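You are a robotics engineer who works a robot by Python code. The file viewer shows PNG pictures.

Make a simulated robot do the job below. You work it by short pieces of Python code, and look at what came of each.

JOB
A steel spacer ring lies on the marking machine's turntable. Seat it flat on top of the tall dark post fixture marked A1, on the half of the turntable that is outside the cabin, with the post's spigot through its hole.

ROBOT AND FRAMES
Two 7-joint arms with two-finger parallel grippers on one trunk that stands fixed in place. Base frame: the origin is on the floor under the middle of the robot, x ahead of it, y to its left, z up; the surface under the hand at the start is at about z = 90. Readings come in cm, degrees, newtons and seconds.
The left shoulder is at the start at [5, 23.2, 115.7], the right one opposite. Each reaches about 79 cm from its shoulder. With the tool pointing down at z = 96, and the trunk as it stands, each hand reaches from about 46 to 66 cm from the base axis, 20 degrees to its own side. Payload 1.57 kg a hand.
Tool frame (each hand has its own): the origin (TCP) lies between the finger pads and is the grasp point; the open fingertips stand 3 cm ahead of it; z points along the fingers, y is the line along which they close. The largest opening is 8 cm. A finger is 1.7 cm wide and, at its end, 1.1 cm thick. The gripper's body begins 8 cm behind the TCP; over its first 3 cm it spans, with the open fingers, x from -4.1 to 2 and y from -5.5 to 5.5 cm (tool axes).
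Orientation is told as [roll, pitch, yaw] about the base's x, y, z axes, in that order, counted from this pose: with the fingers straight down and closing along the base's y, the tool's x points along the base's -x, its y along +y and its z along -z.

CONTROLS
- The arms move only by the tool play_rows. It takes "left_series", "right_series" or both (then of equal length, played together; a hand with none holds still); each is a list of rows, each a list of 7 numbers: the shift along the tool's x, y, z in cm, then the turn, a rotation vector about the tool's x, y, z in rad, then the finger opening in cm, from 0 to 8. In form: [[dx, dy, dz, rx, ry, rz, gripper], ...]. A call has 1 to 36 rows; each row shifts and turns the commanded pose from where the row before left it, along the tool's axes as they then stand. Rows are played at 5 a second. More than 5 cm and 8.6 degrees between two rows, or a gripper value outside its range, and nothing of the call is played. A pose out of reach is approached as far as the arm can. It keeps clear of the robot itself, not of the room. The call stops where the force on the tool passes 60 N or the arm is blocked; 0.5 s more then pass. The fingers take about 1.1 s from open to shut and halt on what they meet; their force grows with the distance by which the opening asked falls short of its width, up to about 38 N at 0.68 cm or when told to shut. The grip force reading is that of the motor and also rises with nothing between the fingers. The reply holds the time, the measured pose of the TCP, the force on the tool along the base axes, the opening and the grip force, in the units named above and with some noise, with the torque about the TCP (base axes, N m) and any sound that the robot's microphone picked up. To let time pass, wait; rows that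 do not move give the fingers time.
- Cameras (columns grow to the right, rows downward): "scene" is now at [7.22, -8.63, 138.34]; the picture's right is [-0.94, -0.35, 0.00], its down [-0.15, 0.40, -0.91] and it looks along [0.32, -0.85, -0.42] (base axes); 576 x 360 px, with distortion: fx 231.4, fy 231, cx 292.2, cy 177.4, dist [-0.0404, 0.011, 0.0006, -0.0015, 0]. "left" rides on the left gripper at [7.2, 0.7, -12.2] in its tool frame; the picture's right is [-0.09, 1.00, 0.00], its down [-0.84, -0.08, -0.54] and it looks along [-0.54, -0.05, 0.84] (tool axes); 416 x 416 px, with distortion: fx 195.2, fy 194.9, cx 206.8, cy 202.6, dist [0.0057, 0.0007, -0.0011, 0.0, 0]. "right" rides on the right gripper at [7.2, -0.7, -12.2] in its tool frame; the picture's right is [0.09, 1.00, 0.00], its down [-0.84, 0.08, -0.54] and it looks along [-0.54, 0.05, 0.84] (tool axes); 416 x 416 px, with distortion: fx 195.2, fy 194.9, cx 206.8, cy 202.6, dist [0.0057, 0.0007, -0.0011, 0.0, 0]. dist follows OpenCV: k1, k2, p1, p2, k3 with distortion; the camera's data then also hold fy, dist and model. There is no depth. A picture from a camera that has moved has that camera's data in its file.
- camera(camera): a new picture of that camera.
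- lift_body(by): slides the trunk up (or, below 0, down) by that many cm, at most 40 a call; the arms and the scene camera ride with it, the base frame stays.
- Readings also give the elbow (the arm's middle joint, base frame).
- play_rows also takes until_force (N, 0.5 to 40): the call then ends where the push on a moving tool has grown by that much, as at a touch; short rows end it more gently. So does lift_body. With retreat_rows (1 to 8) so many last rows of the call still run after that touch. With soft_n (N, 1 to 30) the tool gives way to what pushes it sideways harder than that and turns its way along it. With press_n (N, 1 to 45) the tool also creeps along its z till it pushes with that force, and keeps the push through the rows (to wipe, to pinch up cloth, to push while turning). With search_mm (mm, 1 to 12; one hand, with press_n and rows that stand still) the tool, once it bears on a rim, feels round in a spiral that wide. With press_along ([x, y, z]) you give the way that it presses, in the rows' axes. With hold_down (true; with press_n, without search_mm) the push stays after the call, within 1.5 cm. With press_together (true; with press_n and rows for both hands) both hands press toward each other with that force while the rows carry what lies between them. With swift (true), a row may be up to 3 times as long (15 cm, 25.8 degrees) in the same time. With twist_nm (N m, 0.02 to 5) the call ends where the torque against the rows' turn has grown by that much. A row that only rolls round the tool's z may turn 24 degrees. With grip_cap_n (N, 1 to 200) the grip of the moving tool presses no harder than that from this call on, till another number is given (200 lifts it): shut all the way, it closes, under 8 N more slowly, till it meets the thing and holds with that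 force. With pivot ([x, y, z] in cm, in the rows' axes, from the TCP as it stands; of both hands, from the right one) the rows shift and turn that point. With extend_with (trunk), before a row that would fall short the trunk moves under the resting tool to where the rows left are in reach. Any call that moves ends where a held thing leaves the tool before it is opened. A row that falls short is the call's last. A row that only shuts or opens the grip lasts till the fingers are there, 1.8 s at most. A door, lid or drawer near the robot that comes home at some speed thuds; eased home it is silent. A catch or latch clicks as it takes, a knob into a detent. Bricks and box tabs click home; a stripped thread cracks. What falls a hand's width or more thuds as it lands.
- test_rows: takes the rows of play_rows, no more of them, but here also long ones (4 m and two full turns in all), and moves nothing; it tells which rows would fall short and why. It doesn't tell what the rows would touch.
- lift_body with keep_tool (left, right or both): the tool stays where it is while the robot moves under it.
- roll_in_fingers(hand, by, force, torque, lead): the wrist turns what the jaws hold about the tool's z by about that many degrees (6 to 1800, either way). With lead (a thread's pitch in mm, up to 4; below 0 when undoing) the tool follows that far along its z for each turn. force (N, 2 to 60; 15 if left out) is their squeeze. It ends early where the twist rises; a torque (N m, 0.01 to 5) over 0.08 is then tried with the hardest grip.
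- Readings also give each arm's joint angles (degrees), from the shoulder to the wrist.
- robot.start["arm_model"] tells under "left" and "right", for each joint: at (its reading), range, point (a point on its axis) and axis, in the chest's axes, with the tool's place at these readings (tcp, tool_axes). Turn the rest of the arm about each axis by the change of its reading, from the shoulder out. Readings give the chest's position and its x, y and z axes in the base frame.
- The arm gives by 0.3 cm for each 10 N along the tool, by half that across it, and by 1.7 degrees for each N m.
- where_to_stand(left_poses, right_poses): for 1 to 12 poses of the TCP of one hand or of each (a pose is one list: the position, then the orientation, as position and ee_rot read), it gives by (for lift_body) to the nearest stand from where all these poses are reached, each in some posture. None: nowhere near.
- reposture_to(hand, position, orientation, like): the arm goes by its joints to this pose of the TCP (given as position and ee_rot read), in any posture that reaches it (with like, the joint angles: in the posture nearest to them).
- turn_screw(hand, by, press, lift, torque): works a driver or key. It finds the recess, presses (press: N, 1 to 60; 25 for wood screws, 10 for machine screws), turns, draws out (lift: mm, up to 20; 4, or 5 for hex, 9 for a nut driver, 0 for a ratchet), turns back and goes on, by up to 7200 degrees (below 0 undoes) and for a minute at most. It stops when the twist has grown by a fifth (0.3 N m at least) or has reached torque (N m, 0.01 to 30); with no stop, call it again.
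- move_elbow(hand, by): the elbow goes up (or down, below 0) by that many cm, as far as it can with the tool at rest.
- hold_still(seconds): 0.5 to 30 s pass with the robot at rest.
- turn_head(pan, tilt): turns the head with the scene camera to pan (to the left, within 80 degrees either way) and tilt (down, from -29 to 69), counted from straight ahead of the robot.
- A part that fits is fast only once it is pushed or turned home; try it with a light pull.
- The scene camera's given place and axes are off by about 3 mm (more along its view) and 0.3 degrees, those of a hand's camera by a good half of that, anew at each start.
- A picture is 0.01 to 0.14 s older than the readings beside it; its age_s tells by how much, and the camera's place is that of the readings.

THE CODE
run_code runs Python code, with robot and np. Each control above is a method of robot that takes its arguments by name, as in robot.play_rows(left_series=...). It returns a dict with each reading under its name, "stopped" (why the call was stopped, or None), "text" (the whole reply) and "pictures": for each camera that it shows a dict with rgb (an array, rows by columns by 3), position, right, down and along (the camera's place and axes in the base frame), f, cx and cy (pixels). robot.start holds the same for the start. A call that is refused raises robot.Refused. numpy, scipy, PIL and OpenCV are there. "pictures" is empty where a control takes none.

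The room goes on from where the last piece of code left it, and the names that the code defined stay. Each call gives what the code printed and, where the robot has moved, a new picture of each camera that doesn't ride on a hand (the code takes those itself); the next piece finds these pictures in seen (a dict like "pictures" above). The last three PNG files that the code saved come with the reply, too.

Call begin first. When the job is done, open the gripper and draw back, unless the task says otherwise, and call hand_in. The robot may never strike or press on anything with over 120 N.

Request:
begin()

```text
The code runs in /workdir/runs/start0.
time: 0.0
left_position: [40.41, -7.03, 120.31]
left_ee_rot: [-0.1, 0.0, 0.0]
left_force: [0.7, 0.1, 0.9]
left_wrist_torque: [-0.01, 0.01, 0.0]
left_finger_gap: 7.99
left_grasp_force: 0.0
left_joint angles: [125.3, -7.5, -89.0, 55.2, -58.3, 106.0, -112.3]
left_elbow: [28.67, 17.52, 132.37]
right_position: [13.17, -47.9, 126.3]
right_ee_rot: [0.0, -0.1, -0.1]
right_force: [-0.2, 0.5, 0.0]
right_wrist_torque: [-0.02, 0.01, -0.02]
right_finger_gap: 8.0
right_grasp_force: 0.0
right_joint angles: [141.0, -5.2, 63.6, 98.0, 33.2, 103.3, 67.0]
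right_elbow: [22.88, -22.4, 139.02]
trunk travel left (down, up): [-32.5, 11.8]
chest position: [0.02, -0.05, 115.69]
chest axes: [[1.0, 0.0, 0.0], [0.0, 1.0, 0.0], [0.0, 0.0, 1.0]]
head pan, tilt: [-69.5, 25.0]
at 0 s; pictures: scene
```

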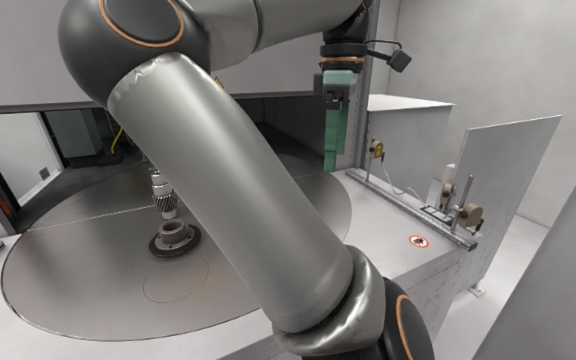

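```python
from PIL import Image
import json
print(robot.start.keys())
print(robot.start['arm_model'])
def save(p,name,s=2):
    im=Image.fromarray(p['rgb']); im=im.resize((im.width*s,im.height*s),Image.LANCZOS); im.save(name)
for c in ['left','right','scene']:
    r=robot.camera(camera=c)
    p=r['pictures'][c]
    print(c,{k:v for k,v in p.items() if k!='rgb'})
    save(p,c+'.png')
print(r)
```

```text
dict_keys(['stopped', 'text', 'time', 'left_position', 'left_ee_rot', 'left_force', 'left_wrist_torque', 'left_finger_gap', 'left_grasp_force', 'left_joint angles', 'left_elbow', 'right_position', 'right_ee_rot', 'right_force', 'right_wrist_torque', 'right_finger_gap', 'right_grasp_force', 'right_joint angles', 'right_elbow', 'trunk travel left (down, up)', 'chest position', 'chest axes', 'head pan, tilt', 'pictures', 'arm_model'])
{'left': {'at': [125.3, -7.52, -89.01, 55.2, -58.29, 105.98, -112.3], 'range': [[-66.0, 170.0], [-23.0, 147.0], [-147.0, 147.0], [2.0, 144.0], [-164.0, 164.0], [-115.0, 115.0], [-172.0, 172.0]], 'point': [[5.0, 16.77, 0.0], [5.0, 23.21, 0.0], [12.15, 22.05, 5.06], [28.6, 17.37, 16.75], [33.39, 10.18, 20.28], [40.49, -7.04, 25.64], [40.49, -7.04, 20.14]], 'axis': [[0.0, -1.0, 0.0], [-0.5778, 0.0, 0.8161], [-0.8091, 0.1309, -0.5729], [0.5759, -0.0171, -0.8173], [-0.3659, 0.8886, -0.2765], [0.9246, 0.3809, 0.0004], [-0.0008, 0.0009, 1.0]], 'slides': [False, False, False, False, False, False, False], 'tcp': [40.5, -7.06, 4.64], 'tool_axes': [[-1.0, -0.0016, -0.0008], [-0.0016, 1.0, -0.0009], [0.0008, -0.0009, -1.0]]}, 'right': {'at': [140.97, -5.18, 63.59, 98.04, 33.22, 103.34, 67.04], 'range': [[-66.0, 170.0], [-23.0, 147.0], [-147.0, 147.0], [2.0, 144.0], [-164.0, 164.0], [-115.0, 115.0], [-172.0, 172.0]], 'point': [[5.0, -16.77, 0.0], [5.0, -23.21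, 0.0], [10.54, -22.41, 6.84], [22.88, -22.33, 23.47], [20.58, -30.58, 27.21], [13.23, -47.94, 31.69], [13.23, -47.94, 26.19]], 'axis': [[0.0, -1.0, 0.0], [0.7768, 0.0, -0.6297], [0.6272, 0.0903, 0.7736], [0.721, -0.443, -0.5328], [-0.3795, -0.8958, 0.2312], [0.9208, -0.39, 0.0002], [0.0, -0.0006, -1.0]], 'slides': [False, False, False, False, False, False, False], 'tcp': [13.23, -47.95, 10.69], 'tool_axes': [[-1.0, -0.0001, 0.0], [-0.0001, 1.0, -0.0006], [0.0, -0.0006, -1.0]]}}
left {'position': array([ 33.32,  -6.31, 132.52]), 'right': array([ 0.0904,  0.9959, -0.0011]), 'down': array([ 0.8372, -0.0754,  0.5416]), 'along': array([ 0.5393, -0.0499, -0.8406]), 'f': 195.2, 'cx': 206.8, 'cy': 202.6, 'fy': 194.9, 'dist': array([ 0.0057,  0.0007, -0.0011,  0.    ,  0.    ]), 'model': 'radial', 'age_s': 0.047}
right {'position': array([  6.05, -48.61, 138.56]), 'right': array([-9.090e-02,  9.958e-01,  4.000e-04]), 'down': array([0.8372, 0.0762, 0.5416]), 'along': array([ 0.5393,  0.0496, -0.8407]), 'f': 195.2, 'cx': 206.8, 'cy': 202.6, 'fy': 194.9, 'dist': array([ 0.0057,  0.0007, -0.0011,  0.    ,  0.    ]), 'model': 'radial', 'age_s': 0.038}
scene {'position': array([  7.22,  -8.63, 138.34]), 'right': array([-0.9368, -0.3497,  0.    ]), 'down': array([-0.1477,  0.3955, -0.9065]), 'along': array([ 0.317 , -0.8493, -0.4222]), 'f': 231.4, 'cx': 292.2, 'cy': 177.4, 'fy': 231.0, 'dist': array([-0.0404,  0.011 ,  0.0006, -0.0015,  0.    ]), 'model': 'radial', 'age_s': 0.04}
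{'stopped': None, 'text': 'taken', 'taken': '', 'pictures': {'scene': {'position': array([  7.22,  -8.63, 138.34]), 'right': array([-0.9368, -0.3497,  0.    ]), 'down': array([-0.1477,  0.3955, -0.9065]), 'along': array([ 0.317 , -0.8493, -0.4222]), 'f': 231.4, 'cx': 292.2, 'cy': 177.4, 'fy': 231.0, 'dist': array([-0.0404,  0.011 ,  0.0006, -0.0015,  0.    ]), 'model': 'radial', 'age_s': 0.04, 'rgb': array([[[150, 146, 146],
        [150, 146, 147],
        [149, 146, 146],
        ...,
        [199, 196, 195],
        [199, 197, 196],
        [199, 197, 196]],

       [[151, 147, 147],
        [150, 147, 146],
        [150, 147, 146],
        ...,
        [199, 196, 194],
        [198, 196, 194],
        [198, 196, 194]],

       [[151, 146, 146],
        [150, 147, 145],
        [151, 148, 146],
        ...,
        [200, 197, 195],
        [198, 195, 193],
        [199, 196, 194]],

       ...,

       [[221, 215, 214],
        [220, 214, 214],
        [221, 214, 214],
        ...,
        [123, 122, 123],
        [124, 123, 124],
        [124, 122, 124]],

       [[221, 215, 214],
        [221, 214, 214],
        [221, 213, 214],
        ...,
        [124, 122, 123],
        [124, 122, 123],
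        [124, 122, 124]],

       [[223, 216, 215],
        [220, 213, 213],
        [221, 213, 214],
        ...,
        [124, 122, 123],
        [123, 121, 122],
        [124, 121, 123]]], shape=(360, 576, 3), dtype=uint8)}}}
at 0 s; pictures: left.png, right.png, scene.png
```

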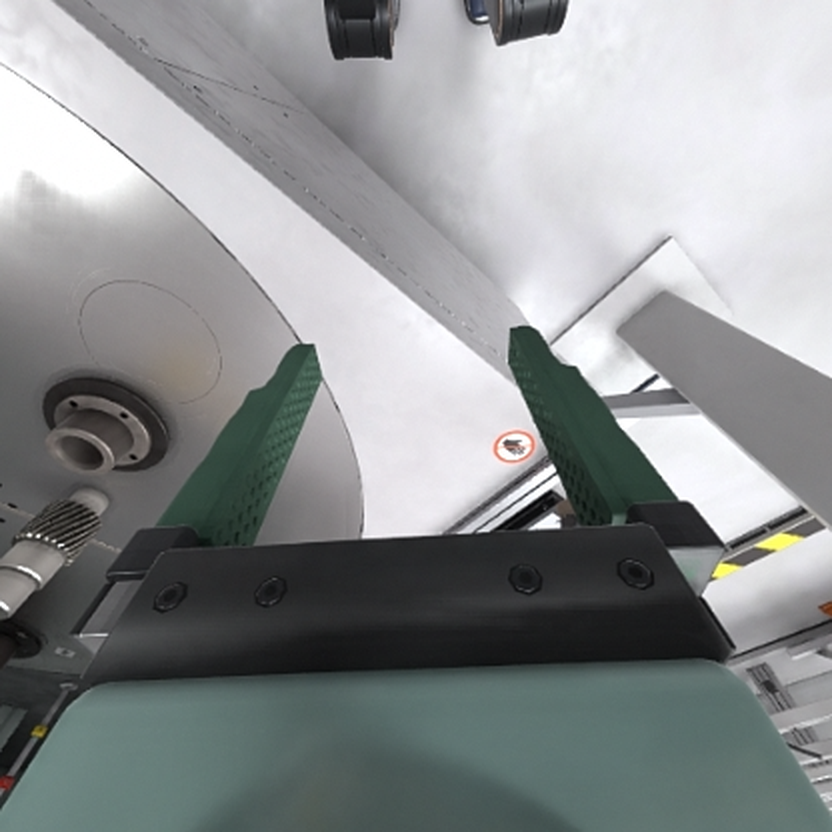

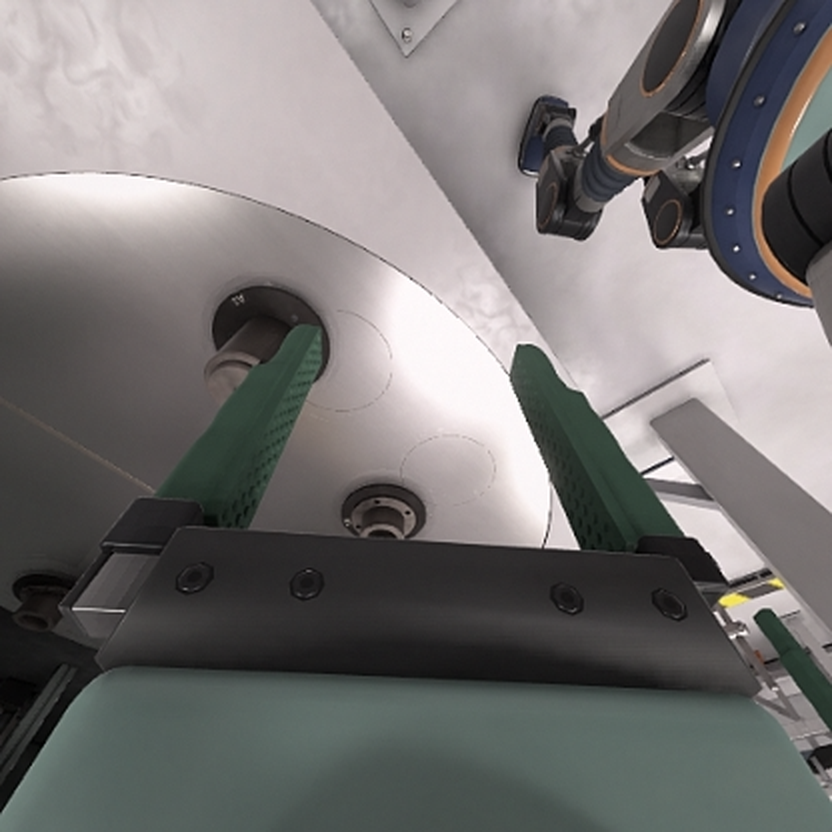

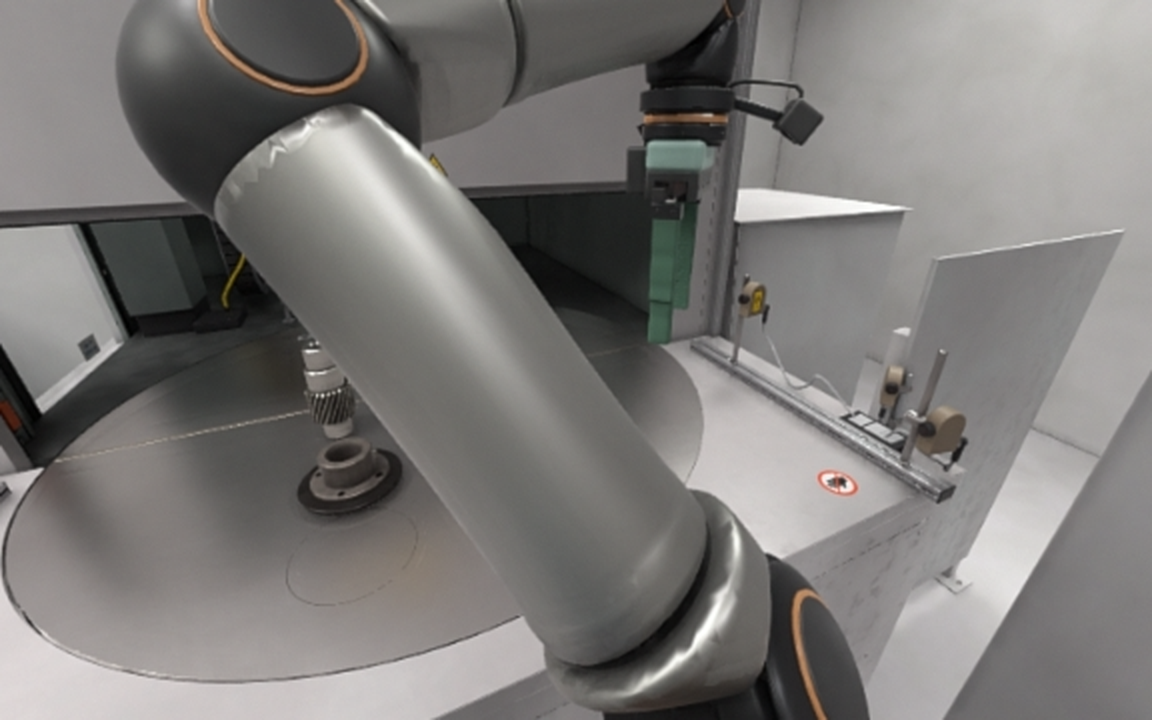

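```python
import cv2
from scipy.spatial.transform import Rotation as Rot
R0=np.array([[-1,0,0],[0,1,0],[0,0,-1.]])
def K(p): return np.array([[p['f'],0,p['cx']],[0,p['fy'],p['cy']],[0,0,1.]])
def ray(p,u,v):
    n=cv2.undistortPoints(np.array([[[u,v]]],float),K(p),np.array(p['dist'],float))[0,0]
    d=p['along']+n[0]*p['right']+n[1]*p['down']
    return d/np.linalg.norm(d)
def onz(p,u,v,z=90):
    d=ray(p,u,v); return p['position']+d*(z-p['position'][2])/d[2]
def proj(p,X):
    X=np.atleast_2d(np.array(X,float))-p['position']
    c=np.stack([X@p['right'],X@p['down'],X@p['along']],1)
    return cv2.projectPoints(c,np.zeros(3),np.zeros(3),K(p),np.array(p['dist'],float))[0][:,0]
def tri(obs):
    A=np.zeros((3,3));b=np.zeros(3)
    for p,u,v in obs:
        d=ray(p,u,v);M=np.eye(3)-np.outer(d,d);A+=M;b+=M@p['position']
    X=np.linalg.solve(A,b)
    return X,[proj(p,X)[0]-[u,v] for p,u,v in obs]
def cam(c): return robot.camera(camera=c)['pictures'][c]
def crop(p,box,name,s=6):
    im=Image.fromarray(p['rgb']).crop(box); im.resize((im.width*s,im.height*s),Image.BICUBIC).save(name)
def eul2R(e): return Rot.from_euler('xyz',e,degrees=True).as_matrix()@R0
L0=cam('left');Rr0=cam('right');S0=cam('scene')
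np.set_printoptions(precision=2,suppress=True)
for n,(u,v) in dict(fix=(175,240),edge1=(2,275),edge2=(130,341),edge3=(351,210),line1=(28,230),line2=(320,174),corner=(475,247),rail=(350,172)).items(): print(n,onz(S0,u,v))
print(onz(Rr0,135,165),onz(Rr0,192,256),onz(Rr0,20,295))
r=robot.turn_head(pan=-35,tilt=30); print(r['text'])
S1=cam('scene'); save(S1,'s1.png')
r=robot.turn_head(pan=-80,tilt=15);S2=cam('scene'); save(S2,'s2.png')
r=robot.turn_head(pan=-60,tilt=35)
```

```text
fix [ 61.71 -49.18  90.  ]
edge1 [ 93.86 -21.92  90.  ]
edge2 [ 46.69 -22.49  90.  ]
edge3 [ 12.22 -86.11  90.  ]
line1 [112.71 -34.93  90.  ]
line2 [  31.64 -114.71   90.  ]
corner [-26.49 -78.24  90.  ]
rail [  17.54 -122.73   90.  ]
[ 27.2  -65.61  90.  ] [ 60.46 -48.96  90.  ] [  90.78 -120.08   90.  ]
time: 1.4
left_position: [40.41, -7.03, 120.31]
left_ee_rot: [-0.1, 0.0, 0.0]
left_force: [0.9, -0.7, 0.4]
left_wrist_torque: [0.0, -0.02, -0.02]
left_finger_gap: 7.99
left_grasp_force: 0.1
left_joint angles: [125.3, -7.5, -89.0, 55.2, -58.3, 106.0, -112.3]
left_elbow: [28.67, 17.52, 132.37]
right_position: [13.16, -47.9, 126.3]
right_ee_rot: [0.0, -0.1, -0.1]
right_force: [0.6, -0.1, -0.8]
right_wrist_torque: [0.01, -0.01, 0.0]
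right_finger_gap: 8.0
right_grasp_force: 0.1
right_joint angles: [141.0, -5.2, 63.6, 98.0, 33.2, 103.3, 67.0]
right_elbow: [22.88, -22.4, 139.02]
trunk travel left (down, up): [-32.5, 11.8]
chest position: [0.02, -0.05, 115.69]
chest axes: [[1.0, 0.0, 0.0], [0.0, 1.0, 0.0], [0.0, 0.0, 1.0]]
head pan, tilt: [-35.0, 29.9]
at 4 s; pictures: scene, s1.png, s2.png
```

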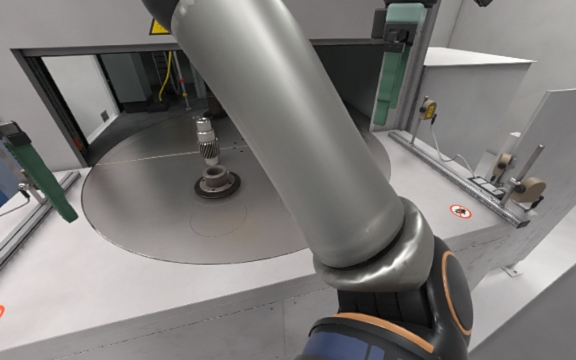

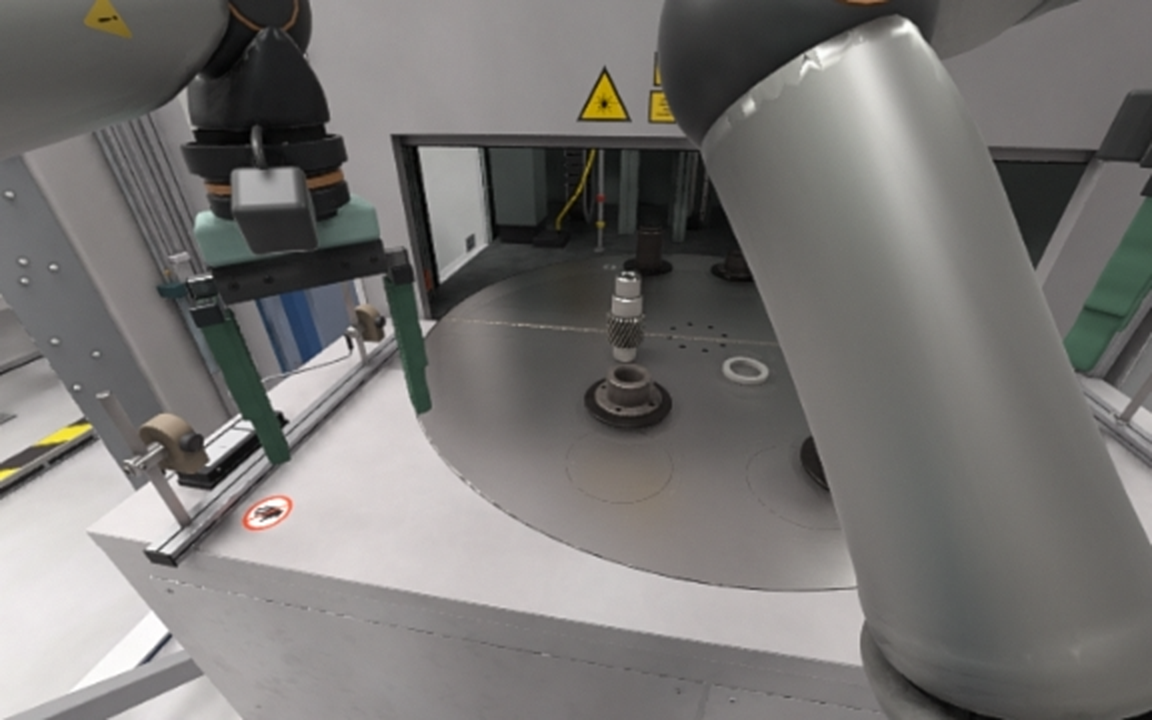

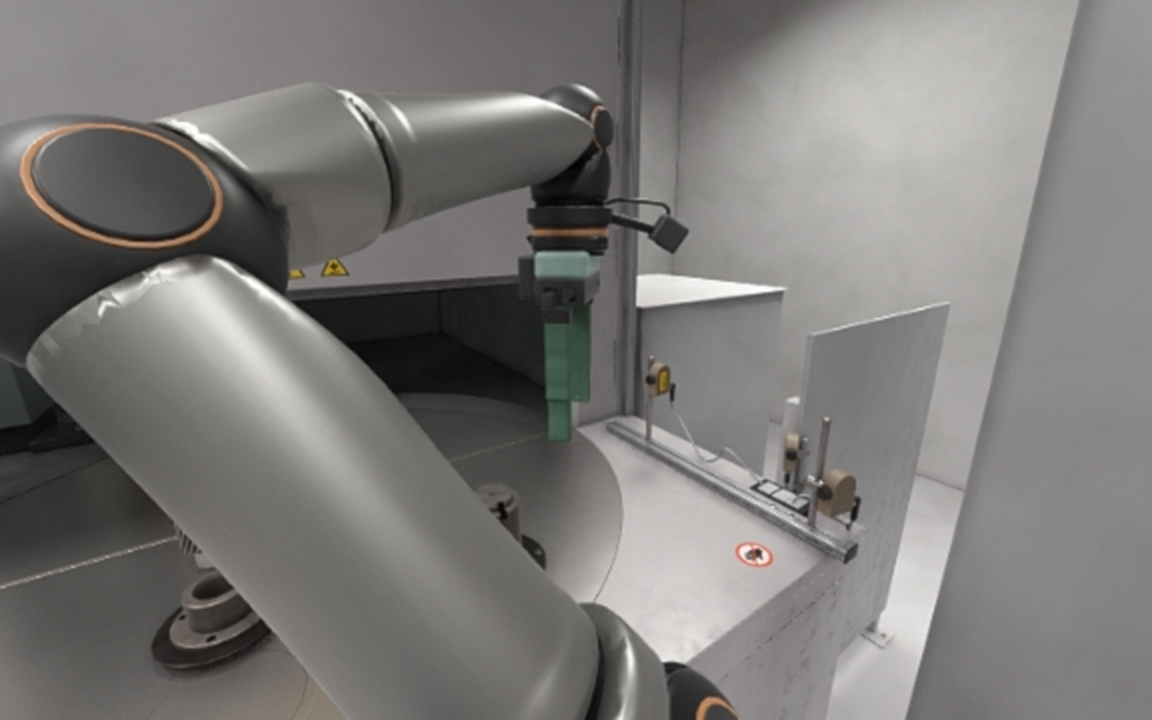

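```python
for n,(u,v) in dict(ring=(372.5,186),ringL=(361,185),ringR=(384,186),fix=(314,201),gear=(312,178),lineL=(220,160),lineR=(385,172),wallL=(214,160)).items(): print(n,onz(S1,u,v))
crop(S1,(280,120,420,230),'c.png',7)
print(S1['position'],S2['position'])
for yaw in [0,-30,-45,-60,-90,45]:
    print(yaw,robot.where_to_stand(right_poses=[[57,-66,93,0,0,yaw],[27,-65,105,0,0,yaw]])['text'])
```

```text
ring [ 55.62 -74.28  90.  ]
ringL [ 58.7  -71.17  90.  ]
ringR [ 53.01 -77.99  90.  ]
fix [ 61.07 -49.28  90.  ]
gear [ 73.96 -58.9   90.  ]
lineL [112.31 -33.96  90.  ]
lineR [ 59.84 -88.13  90.  ]
wallL [113.97 -31.61  90.  ]
[ 11.41  -5.19 137.55] [  5.63  -9.19 139.95]
0 by: None
-30 by: None
-45 by: None
-60 by: None
-90 by: None
45 by: None
at 4 s; pictures: scene, c.png
```

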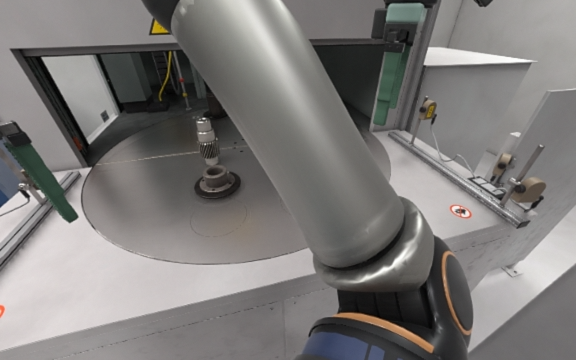

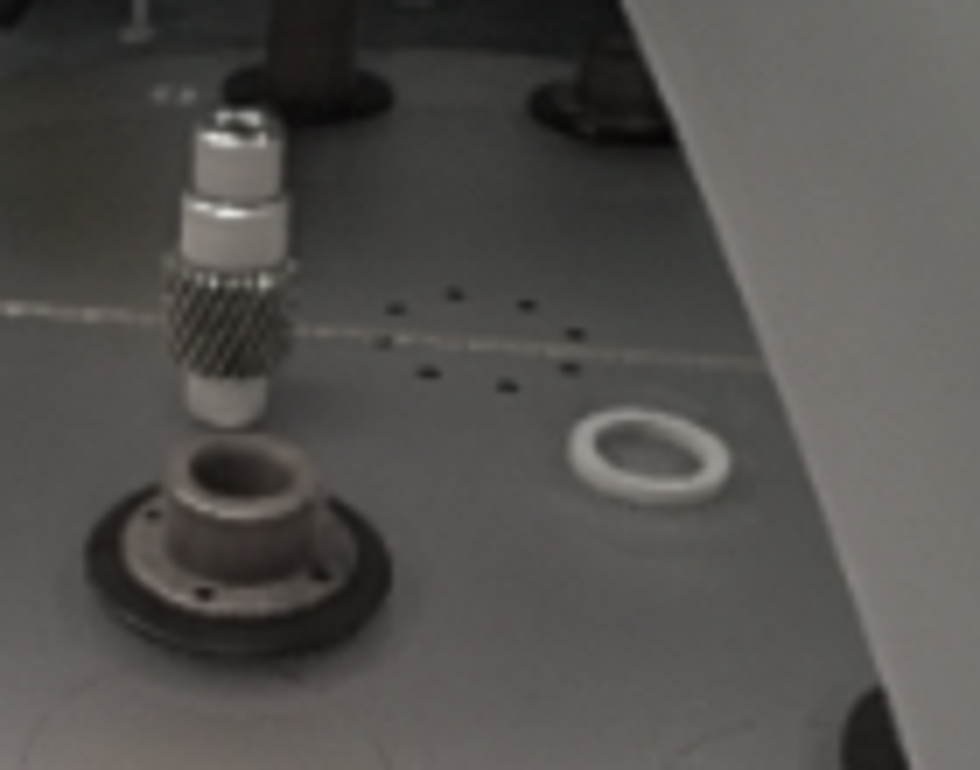

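```python
state={}
def upd(r):
    global last
    last=r
    return r
def pose(h='right',r=None):
    r=r or last
    return np.array(r[h+'_position'],float),eul2R(r[h+'_ee_rot'])
def R2eul(R): return Rot.from_matrix(R@R0.T).as_euler('xyz',degrees=True)
def mkrows(p0,Ra,p1,Rb,g,step=3.0,ang=6.0,n=None):
    rv=Rot.from_matrix(Ra.T@Rb).as_rotvec()
    n=n or max(1,int(np.ceil(max(np.linalg.norm(p1-p0)/step,np.degrees(np.linalg.norm(rv))/ang))))
    rows=[];Rc=Ra
    for i in range(n):
        d=Rc.T@((p1-p0)/n)
        rows.append([*map(float,d),*map(float,rv/n),float(g)])
        Rc=Rc@Rot.from_rotvec(rv/n).as_matrix()
    return rows
def brief(r,h='right'):
    print('t',r['time'],'stop',r['stopped'],'pos',r[h+'_position'],'rot',r[h+'_ee_rot'],'F',r[h+'_force'],'T',r[h+'_wrist_torque'],'gap',r[h+'_finger_gap'],r[h+'_grasp_force'],'q',r[h+'_joint angles'],'elb',r[h+'_elbow'],'chest',r['chest position'])
    known=['time','left_','right_','trunk travel','chest ','head pan']
    for l in r['text'].split('\n'):
        if not any(l.startswith(k) for k in known): print('   >>',l)
G={'left':8.,'right':8.}
def goto(p1,e=None,h='right',g=None,step=3.0,ang=6.0,test=False,Rb=None,**kw):
    p0,Ra=pose(h)
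    if Rb is None: Rb=Ra if e is None else eul2R(e)
    if g is None: g=G[h]
    rows=mkrows(p0,Ra,np.array(p1,float),Rb,g,step,ang)
    if test:
        t=robot.test_rows(**{h+'_series':rows[:36]}); print(t['text']); return t
    G[h]=g
    for i in range(0,len(rows),36):
        r=upd(robot.play_rows(**{h+'_series':rows[i:i+36]},**kw))
        if r['stopped']: break
    brief(r,h); return r
upd(robot.hold_still(seconds=0.5))
goto([24,-52,120],[0,-25,-45],test=True)
for tilt in [35,40,45,50,55,60]:
  for e in ([0,-tilt,-45],[0,tilt,135]):
    print(e,robot.where_to_stand(right_poses=[[53.5,-72.5,93,*e]])['text'])
```

```text
every row is in reach
[0, -35, -45] by: None
[0, 35, 135] by: None
[0, -40, -45] by: None
[0, 40, 135] by: None
[0, -45, -45] by: -10.0
[0, 45, 135] by: -10.0
[0, -50, -45] by: -10.0
[0, 50, 135] by: -10.0
[0, -55, -45] by: -10.0
[0, 55, 135] by: -10.0
[0, -60, -45] by: -10.0
[0, 60, 135] by: -10.0
at 5 s; pictures: scene
```

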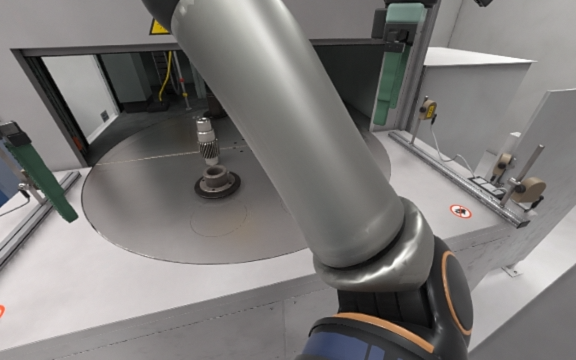

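```python
goto([24,-52,120],[0,-25,-45])
V1=cam('right');save(V1,'v1.png')
```

```text
t 6.8 stop None pos [24.0, -51.97, 119.97] rot [0.0, -24.8, -44.9] F [-0.7, 0.2, 0.1] T [0.0, 0.02, -0.01] gap 8.0 0.0 q [122.9, -8.8, 64.0, 114.1, 70.5, 92.5, 110.3] elb [29.03, -20.39, 132.8] chest [0.02, -0.05, 115.72]
   >> right joints allow a turn about the tool's z of: [60.0, -310.0]
at 7 s; pictures: scene, v1.png
```

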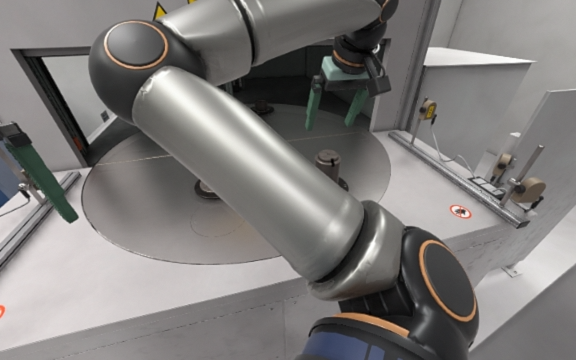

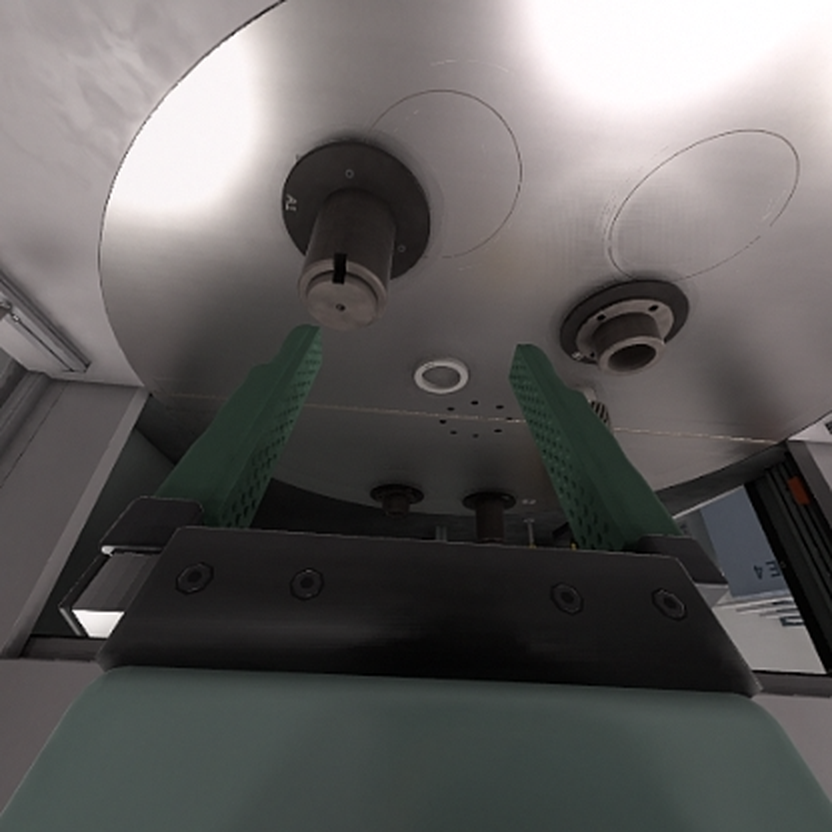

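```python
S3=seen['scene']
crop(V1,(130,60,250,210),'c1.png',7)
crop(S3,(300,135,370,205),'c2.png',10)
goto([38,-52,114],[0,-25,-60])
V2=cam('right');save(V2,'v2.png')
```

```text
t 8.6 stop None pos [38.03, -52.06, 114.08] rot [-0.2, -25.1, -59.9] F [0.0, 0.3, 0.4] T [0.01, 0.03, 0.01] gap 8.0 0.1 q [105.5, -15.3, 72.4, 101.7, 82.9, 85.7, 149.6] elb [32.6, -17.18, 123.79] chest [-0.07, -0.0, 115.61]
   >> right joints allow a turn about the tool's z of: [20.0, -360.0]
at 9 s; pictures: scene, c1.png, c2.png, v2.png
```

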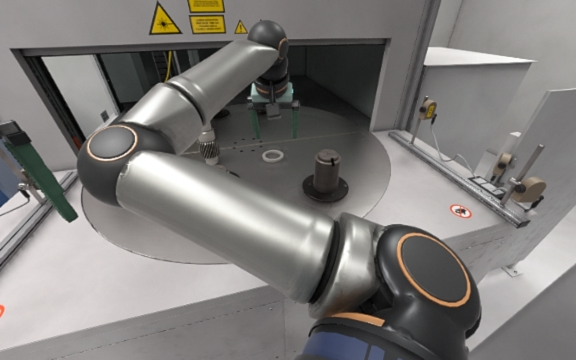

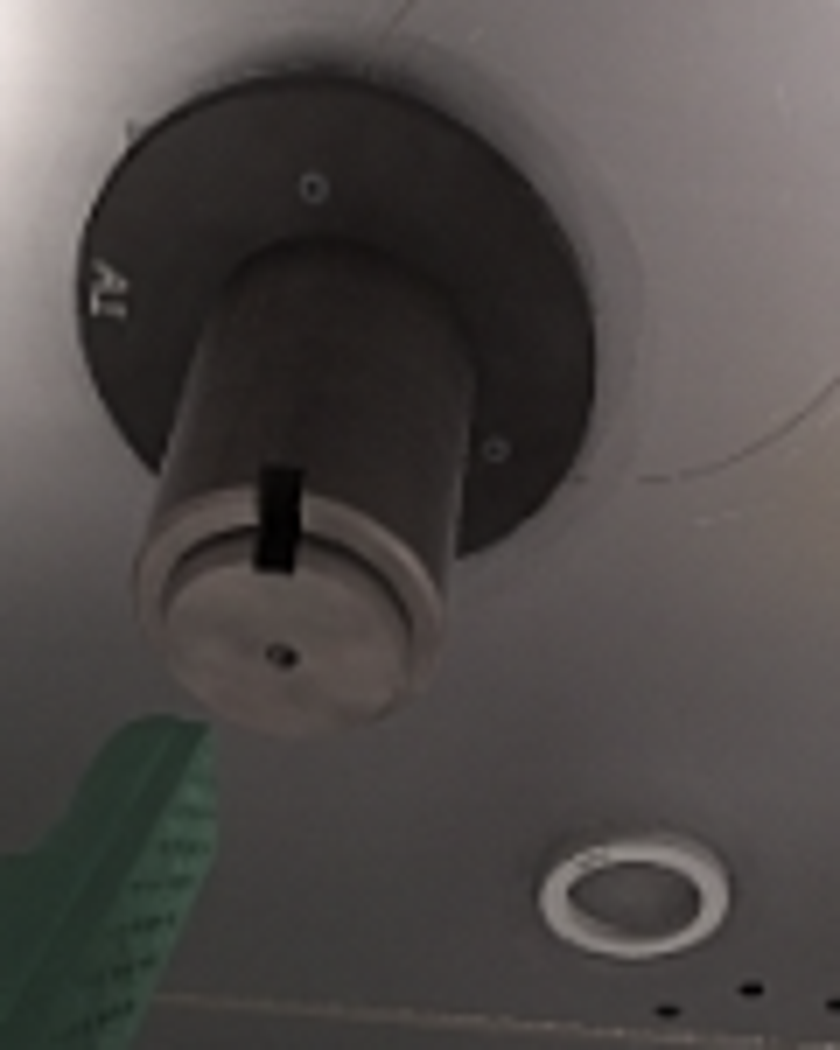

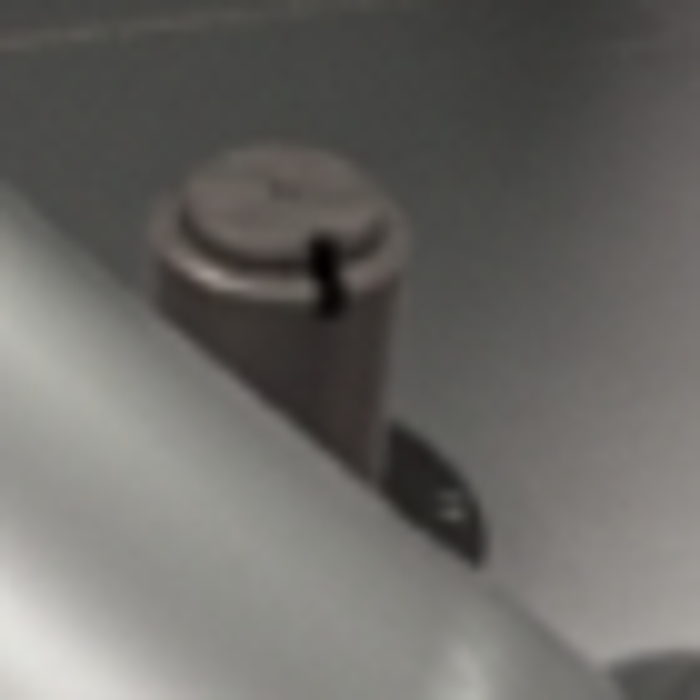

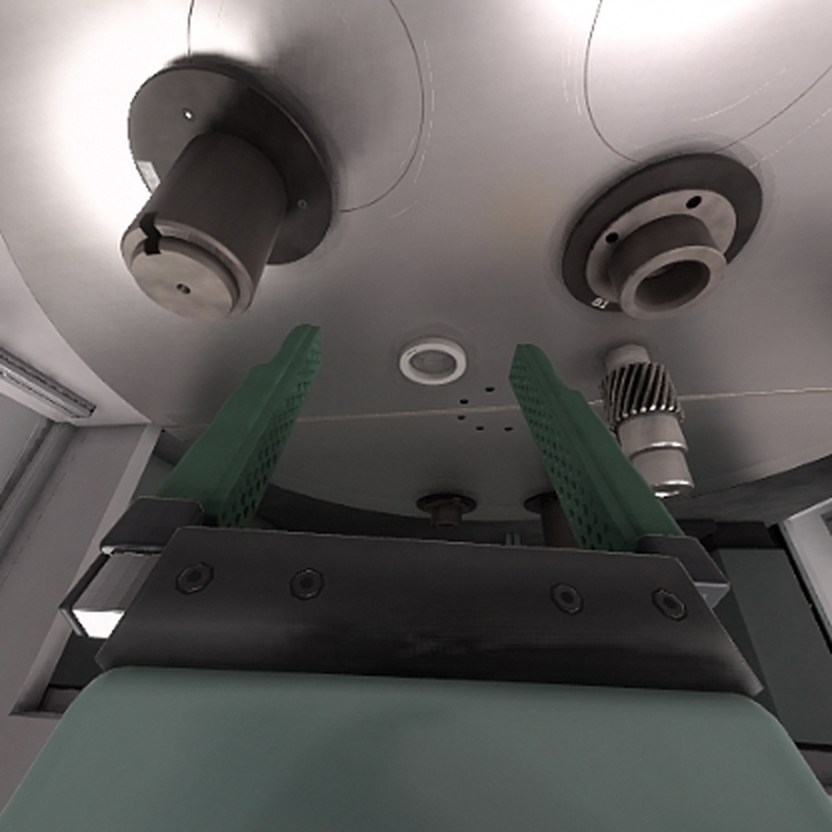

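```python
S4=seen['scene']
print('post top',tri([(V1,169.8,153.2),(V2,91.3,143.6)]),tri([(V1,169.8,153.2),(V2,91.3,143.6),(S3,327.7,153.4)]))
print('base screw',tri([(V1,174.4,86.3),(V2,94,57)]),tri([(V1,200.4,123.7),(V2,150.8,101.8)]))
print('ring',tri([(V1,220.1,188.2),(V2,216.3,180.8),(S1,372.4,184)]))
crop(V2,(190,155,270,225),'c1.png',12)
crop(V2,(50,90,140,170),'c2.png',11)
crop(S4,(250,130,360,210),'c3.png',9)
```

```text
post top (array([ 28.71, -65.24, 103.  ]), [array([-0.02,  0.11]), array([ 0.01, -0.14])]) (array([ 28.84, -64.77, 103.49]), [array([1.97, 1.34]), array([0.35, 0.69]), array([1.36, 0.66])])
base screw (array([ 24.82, -61.93,  91.25]), [array([-0.09,  0.25]), array([ 0.01, -0.38])]) (array([ 33.58, -63.39,  91.21]), [array([-0.08,  0.21]), array([ 0.04, -0.3 ])])
ring (array([ 55.54, -74.37,  90.49]), [array([0.44, 0.22]), array([0.52, 1.07]), array([0.62, 0.94])])
at 9 s; pictures: c1.png, c2.png, c3.png
```

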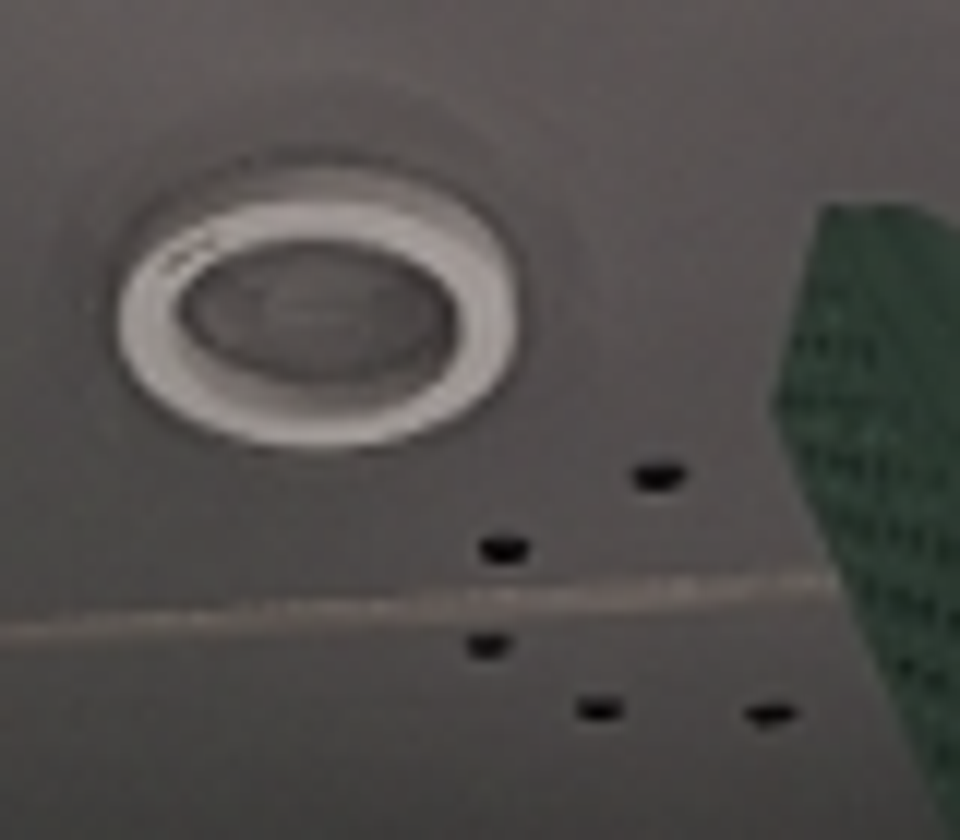

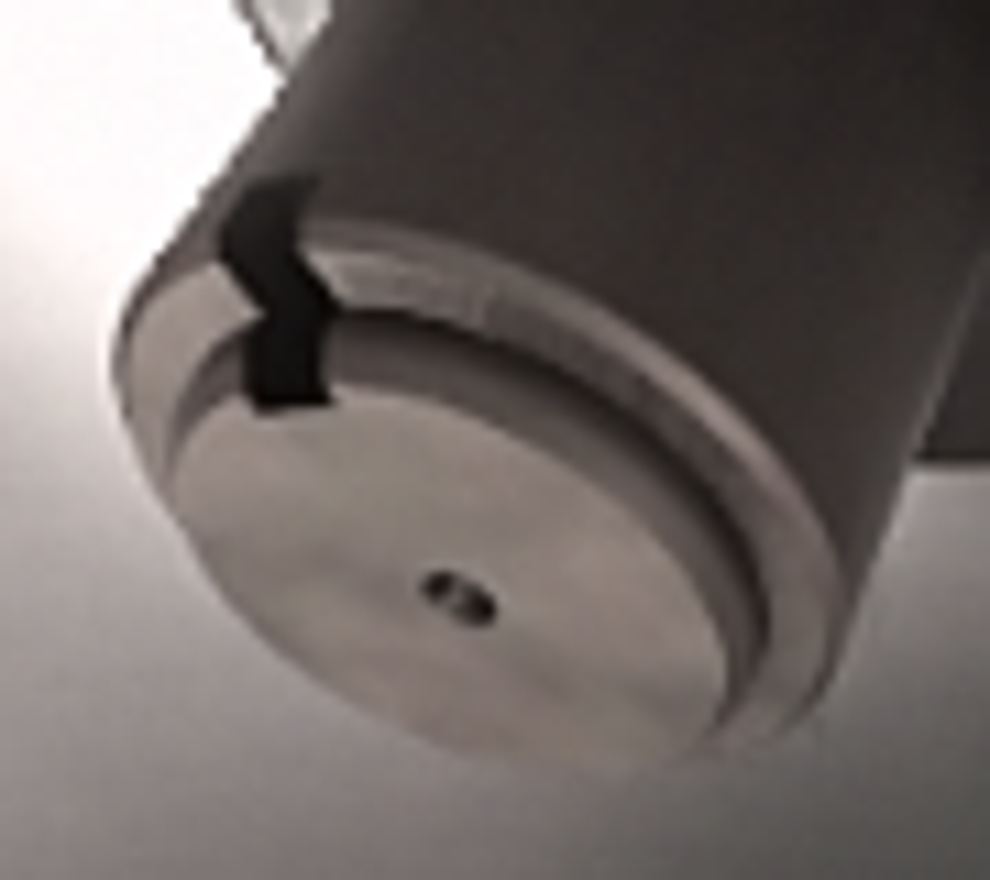

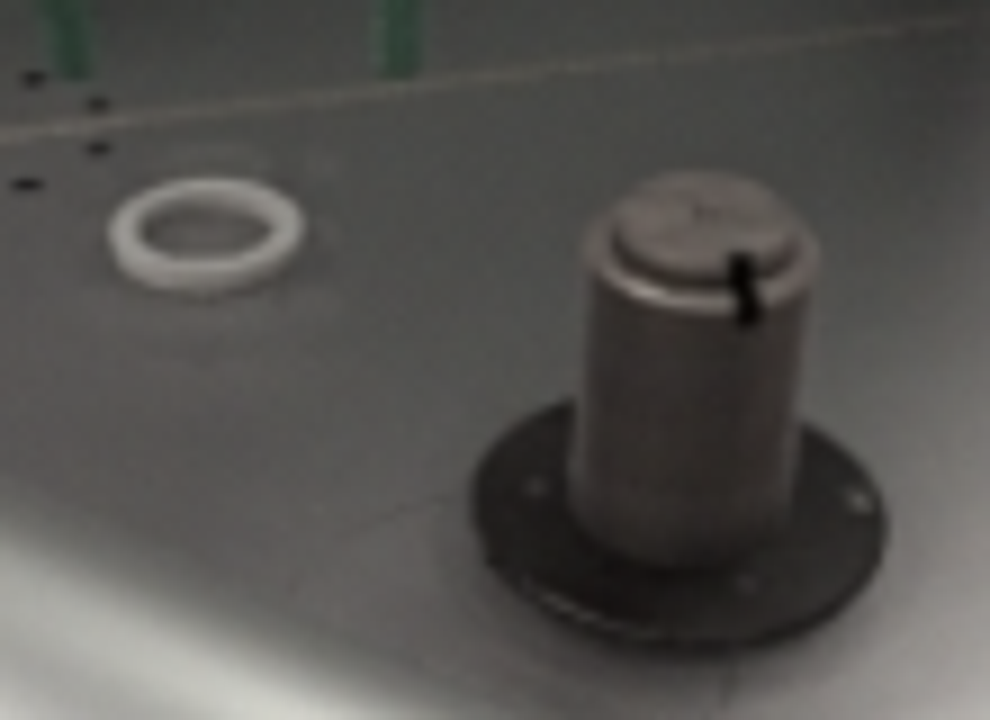

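```python
from scipy.optimize import least_squares
AM=robot.start['arm_model']['right']
def fk(q,chest=(0,0,115.7),am=AM):
    Rm=np.eye(3);t=np.zeros(3);pts=[]
    for i in range(7):
        a=np.array(am['axis'][i]);a/=np.linalg.norm(a);pt=np.array(am['point'][i])
        pts.append(Rm@pt+t)
        Ri=Rot.from_rotvec(a*np.radians(q[i]-am['at'][i])).as_matrix()
        t=t+Rm@(pt-Ri@pt);Rm=Rm@Ri
    return Rm@np.array(am['tcp'])+t+chest,Rm@np.array(am['tool_axes']).T,np.array(pts)+chest
p,Rm,pts=fk(last['right_joint angles']);print(p,R2eul(Rm),pts)
def circ(c,r,n=90):
    a=np.linspace(0,2*np.pi,n,endpoint=False)
    return np.stack([c[0]+r*np.cos(a),c[1]+r*np.sin(a),np.full(n,c[2])],1)
def overlay(p,box,curves,name,s=10,gain=1.5):
    im=np.clip(p['rgb'][box[1]:box[3],box[0]:box[2]].astype(float)*gain,0,255).astype(np.uint8)
    im=cv2.resize(im,None,fx=s,fy=s,interpolation=cv2.INTER_CUBIC)
    cols=[(255,0,0),(0,255,0),(0,128,255),(255,255,0),(255,0,255),(0,255,255)]
    for i,C in enumerate(curves):
        for u,v in proj(p,C):
            cv2.circle(im,(int(round((u-box[0]+.5)*s-.5)),int(round((v-box[1]+.5)*s-.5))),1,cols[i%6],-1)
    Image.fromarray(im).save(name)
def fitpts(p,uv,z):
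    P=np.array([onz(p,u,v,z) for u,v in uv])
    s=least_squares(lambda x:np.hypot(P[:,0]-x[0],P[:,1]-x[1])-x[2],[*P[:,:2].mean(0),3]);return s.x,np.abs(s.fun).max()
f=lambda pts,x0,y0,s:[(x0+a/s-.5,y0+b/s-.5) for a,b in pts]
print('ring out',fitpts(V2,f([(117,322),(518,322),(320,449),(320,200),(180,412),(455,412)],190,155,12),91))
print('ring in',fitpts(V2,f([(174,320),(459,325),(320,239),(320,419)],190,155,12),91))
print('spigot',fitpts(V2,f([(172,490),(400,388),(600,478),(727,680),(600,772),(300,668)],50,90,11),103))
overlay(V2,(50,90,140,170),[circ([28.71,-65.24,103],2.95),circ([28.71,-65.24,102.2],2.95),circ([28.71,-65.24,102.2],3.75)],'c1.png')
```

```text
[ 38.12 -52.07 114.16] [ -0.22 -25.11 -59.88] [[  5.   -16.77 115.7 ]
 [  5.   -23.21 115.7 ]
 [ 13.21 -20.88 117.98]
 [ 32.69 -17.27 124.01]
 [ 34.31 -25.84 127.39]
 [ 33.72 -44.32 133.18]
 [ 34.87 -46.35 128.19]]
ring out (array([ 55.04, -74.12,   4.23]), np.float64(0.06293467114500206))
ring in (array([ 55.07, -74.15,   3.06]), np.float64(0.02271212951219237))
spigot (array([ 28.73, -65.22,   2.9 ]), np.float64(0.03364531448613439))
at 9 s; pictures: c1.png
```

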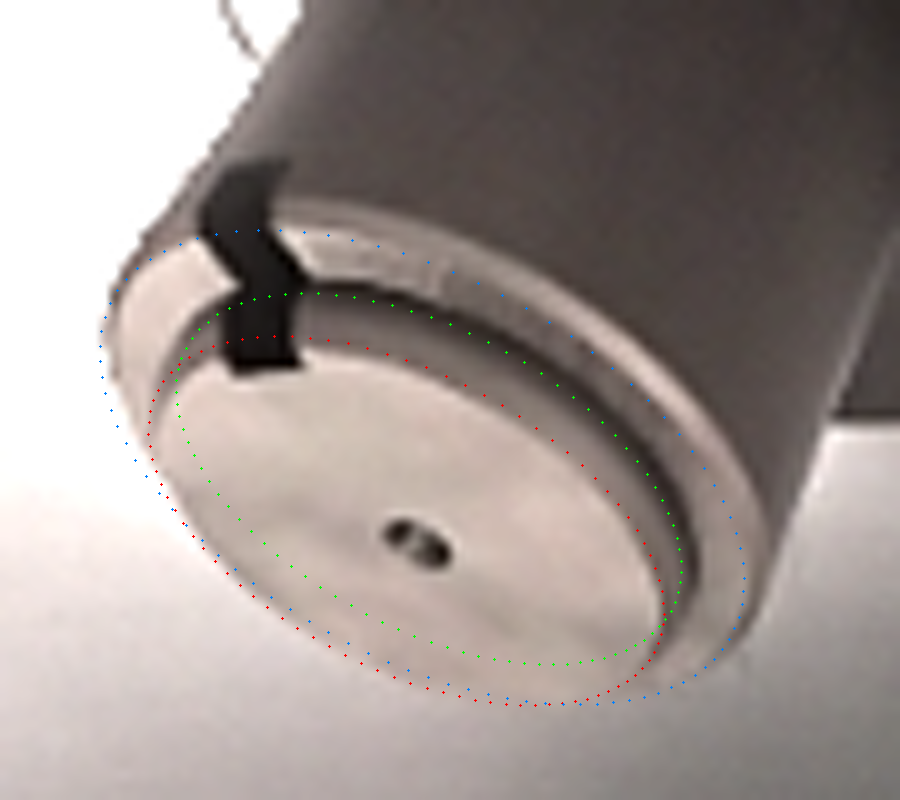

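```python
lo=np.array(AM['range'])[:,0];hi=np.array(AM['range'])[:,1]
def ik(p,Rm,q0,cz=115.7,w=0.002):
    def res(q):
        a,b,_=fk(q,(0,0,cz));return np.r_[a-p,20*Rot.from_matrix(b.T@Rm).as_rotvec(),w*(q-q0)]
    s=least_squares(res,np.clip(q0,lo+2.1,hi-2.1),bounds=(lo+2,hi-2));return s.x,np.linalg.norm(s.fun[:6])
RC=np.array([55.05,-74.13,90.])
q0=np.array(last['right_joint angles'])
for side in [1,-1]:
  for tilt in [42,45,48,52]:
    for cz in [115.7,110.7,105.7]:
        yaw=-45+3*side
        Rm=eul2R([0,-tilt,yaw])
        tip=RC+side*3.65*Rm[:,1]+[0,0,0.75]
        P=tip-3*Rm[:,2]
        q,e=ik(P,Rm,np.array([90,20,60,40,20,40,60.]),cz)
        print(side,tilt,cz,P,q.round(0),round(e,2),fk(q,(0,0,cz))[2][3])
```

```text
1 42 115.7 [ 56.   -70.07  92.98] [ 55.  36.  25.  41.  -2. -62.  -2.] 0.0 [ 25.14 -41.25 103.85]
1 42 110.7 [ 56.   -70.07  92.98] [ 60.  37.  24.  44.  -3. -68.  -2.] 0.0 [ 25.81 -41.59 100.68]
1 42 105.7 [ 56.   -70.07  92.98] [ 67.  38.  22.  44.  -5. -73.  -3.] 0.0 [ 26.69 -41.82  98.32]
1 45 115.7 [ 55.92 -70.    92.87] [ 51.  36.  25.  46.   1. -60.  -1.] 0.0 [ 24.23 -41.1  102.22]
1 45 110.7 [ 55.92 -70.    92.87] [ 55.  37.  23.  49.   0. -67.  -1.] 0.0 [ 24.95 -41.54  98.98]
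1 45 105.7 [ 55.92 -70.    92.87] [ 62.  38.  21.  49.  -2. -72.  -2.] 0.0 [ 25.94 -41.86  96.47]
1 48 115.7 [ 55.84 -69.93  92.76] [ 46.  36.  25.  50.   3. -58.   1.] 0.0 [ 23.28 -40.99 100.84]
1 48 110.7 [ 55.84 -69.93  92.76] [ 51.  37.  23.  53.   2. -65.   1.] 0.0 [ 24.03 -41.53  97.53]
1 48 105.7 [ 55.84 -69.93  92.76] [ 57.  38.  21.  54.   1. -71.  -0.] 0.0 [ 25.08 -41.95  94.88]
1 52 115.7 [ 55.74 -69.84  92.6 ] [ 42.  35.  24.  55.   5. -55.   3.] 0.0 [ 22.03 -40.88  99.3 ]
1 52 110.7 [ 55.74 -69.84  92.6 ] [ 46.  37.  23.  58.   5. -62.   3.] 0.0 [ 22.79 -41.52  95.88]
1 52 105.7 [ 55.74 -69.84  92.6 ] [ 51.  38.  21.  59.   4. -68.   2.] 0.0 [ 23.86 -42.08  93.07]
-1 42 115.7 [ 50.99 -75.08  92.98] [ 52.  41.  29.  41.  -1. -61.  -1.] 0.0 [ 23.09 -43.36 103.95]
-1 42 110.7 [ 50.99 -75.08  92.98] [ 57.  42.  27.  43.  -2. -68.  -2.] 0.0 [ 23.74 -43.74 100.76]
-1 42 105.7 [ 50.99 -75.08  92.98] [ 65.  43.  24.  43.  -4. -73.  -3.] 0.0 [ 24.62 -44.02  98.41]
-1 45 115.7 [ 50.92 -75.    92.87] [ 47.  41.  29.  46.   2. -60.   0.] 0.0 [ 22.2  -43.11 102.31]
-1 45 110.7 [ 50.92 -75.    92.87] [ 52.  42.  27.  49.   1. -67.  -0.] 0.0 [ 22.89 -43.6   99.06]
-1 45 105.7 [ 50.92 -75.    92.87] [ 59.  43.  25.  49.  -1. -72.  -1.] 0.0 [ 23.86 -43.99  96.55]
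-1 48 115.7 [ 50.85 -74.92  92.76] [ 43.  40.  29.  50.   3. -58.   2.] 0.0 [ 21.3  -42.9  100.93]
-1 48 110.7 [ 50.85 -74.92  92.76] [ 48.  42.  27.  53.   3. -65.   1.] 0.0 [ 22.   -43.48  97.61]
-1 48 105.7 [ 50.85 -74.92  92.76] [ 54.  43.  25.  54.   1. -71.   0.] 0.0 [ 23.   -43.99  94.96]
-1 52 115.7 [ 50.76 -74.82  92.6 ] [ 38.  39.  29.  54.   5. -54.   4.] 0.0 [ 20.12 -42.61  99.38]
-1 52 110.7 [ 50.76 -74.82  92.6 ] [ 42.  41.  28.  58.   5. -62.   3.] 0.0 [ 20.84 -43.28  95.95]
-1 52 105.7 [ 50.76 -74.82  92.6 ] [ 48.  43.  25.  59.   4. -68.   2.] 0.0 [ 21.83 -43.95  93.14]
at 9 s; pictures: none, as the robot has not moved
```

```python
def grasp_pose(side,tilt,yaw,dz=0.75,RC=RC,flip=False):
    Rm=eul2R([0,-tilt,yaw])
    tip=RC+side*3.65*Rm[:,1]+[0,0,dz]
    P=tip-3*Rm[:,2]
    if flip: Rm=Rm@Rot.from_rotvec([0,0,np.pi]).as_matrix()
    return P,Rm
for side,yaw in [(1,-42),(-1,-48),(1,-30),(-1,-35)]:
  for tilt in [40,45]:
    P,Rm=grasp_pose(side,tilt,yaw,dz=3)
    print(side,yaw,tilt,P)
    goto(P,Rb=Rm,test=True)
    for cz in [115.7,107]:
        q,e=ik(P,Rm,q0,cz);print('   ',cz,q.round(0),round(e,2),fk(q,(0,0,cz))[2][3])
```

```text
1 -42 40 [ 56.06 -70.13  95.3 ]
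every row is in reach
    115.7 [ 86.  24.  93.  39. 109.  49. 152.] 0.0 [ 31.1  -36.82 113.53]
    107 [ 95.  24.  88.  39. 103.  56. 155.] 0.0 [ 31.08 -36.82 109.45]
1 -42 45 [ 55.92 -70.    95.12]
every row is in reach
    115.7 [ 84.  19.  94.  48. 118.  45. 143.] 0.0 [ 32.03 -34.69 112.73]
    107 [ 94.  19.  89.  49. 110.  52. 147.] 0.0 [ 32.23 -34.47 108.83]
-1 -48 40 [ 51.05 -75.14  95.3 ]
every row is in reach
    115.7 [ 85.  30.  94.  38. 108.  49. 153.] 0.0 [ 29.52 -39.5  113.57]
    107 [ 96.  30.  88.  38. 102.  56. 156.] 0.0 [ 29.49 -39.49 109.54]
-1 -48 45 [ 50.92 -75.    95.12]
every row is in reach
    115.7 [ 84.  25.  95.  47. 117.  45. 144.] 0.0 [ 30.69 -37.45 112.79]
    107 [ 94.  25.  89.  49. 109.  52. 147.] 0.0 [ 30.89 -37.24 108.96]
1 -30 40 [ 55.2 -70.   95.3]
every row is in reach
    115.7 [ 87.  26.  97.  41. 116.  54. 132.] 0.0 [ 30.53 -37.95 114.14]
    107 [ 97.  26.  92.  41. 108.  61. 137.] 0.0 [ 30.41 -37.89 110.19]
1 -30 45 [ 55.04 -69.91  95.12]
every row is in reach
    115.7 [ 85.  22.  97.  49. 126.  53. 124.] 0.0 [ 31.38 -36.24 113.34]
    107 [ 96.  22.  92.  50. 117.  58. 128.] 0.0 [ 31.47 -35.99 109.68]
-1 -35 40 [ 51.38 -76.01  95.3 ]
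every row is in reach
    115.7 [ 86.  39.  98.  25. 110.  51. 141.] 0.01 [ 26.45 -43.41 113.88]
    107 [ 98.  39.  91.  25. 104.  58. 144.] 0.01 [ 26.38 -43.37 109.8 ]
-1 -35 45 [ 51.22 -75.9   95.12]
every row is in reach
    115.7 [ 85.  34. 100.  38. 121.  49. 128.] 0.0 [ 28.36 -41.12 113.51]
    107 [ 97.  33.  93.  40. 112.  56. 133.] 0.0 [ 28.54 -40.82 109.69]
at 9 s; pictures: scene
```

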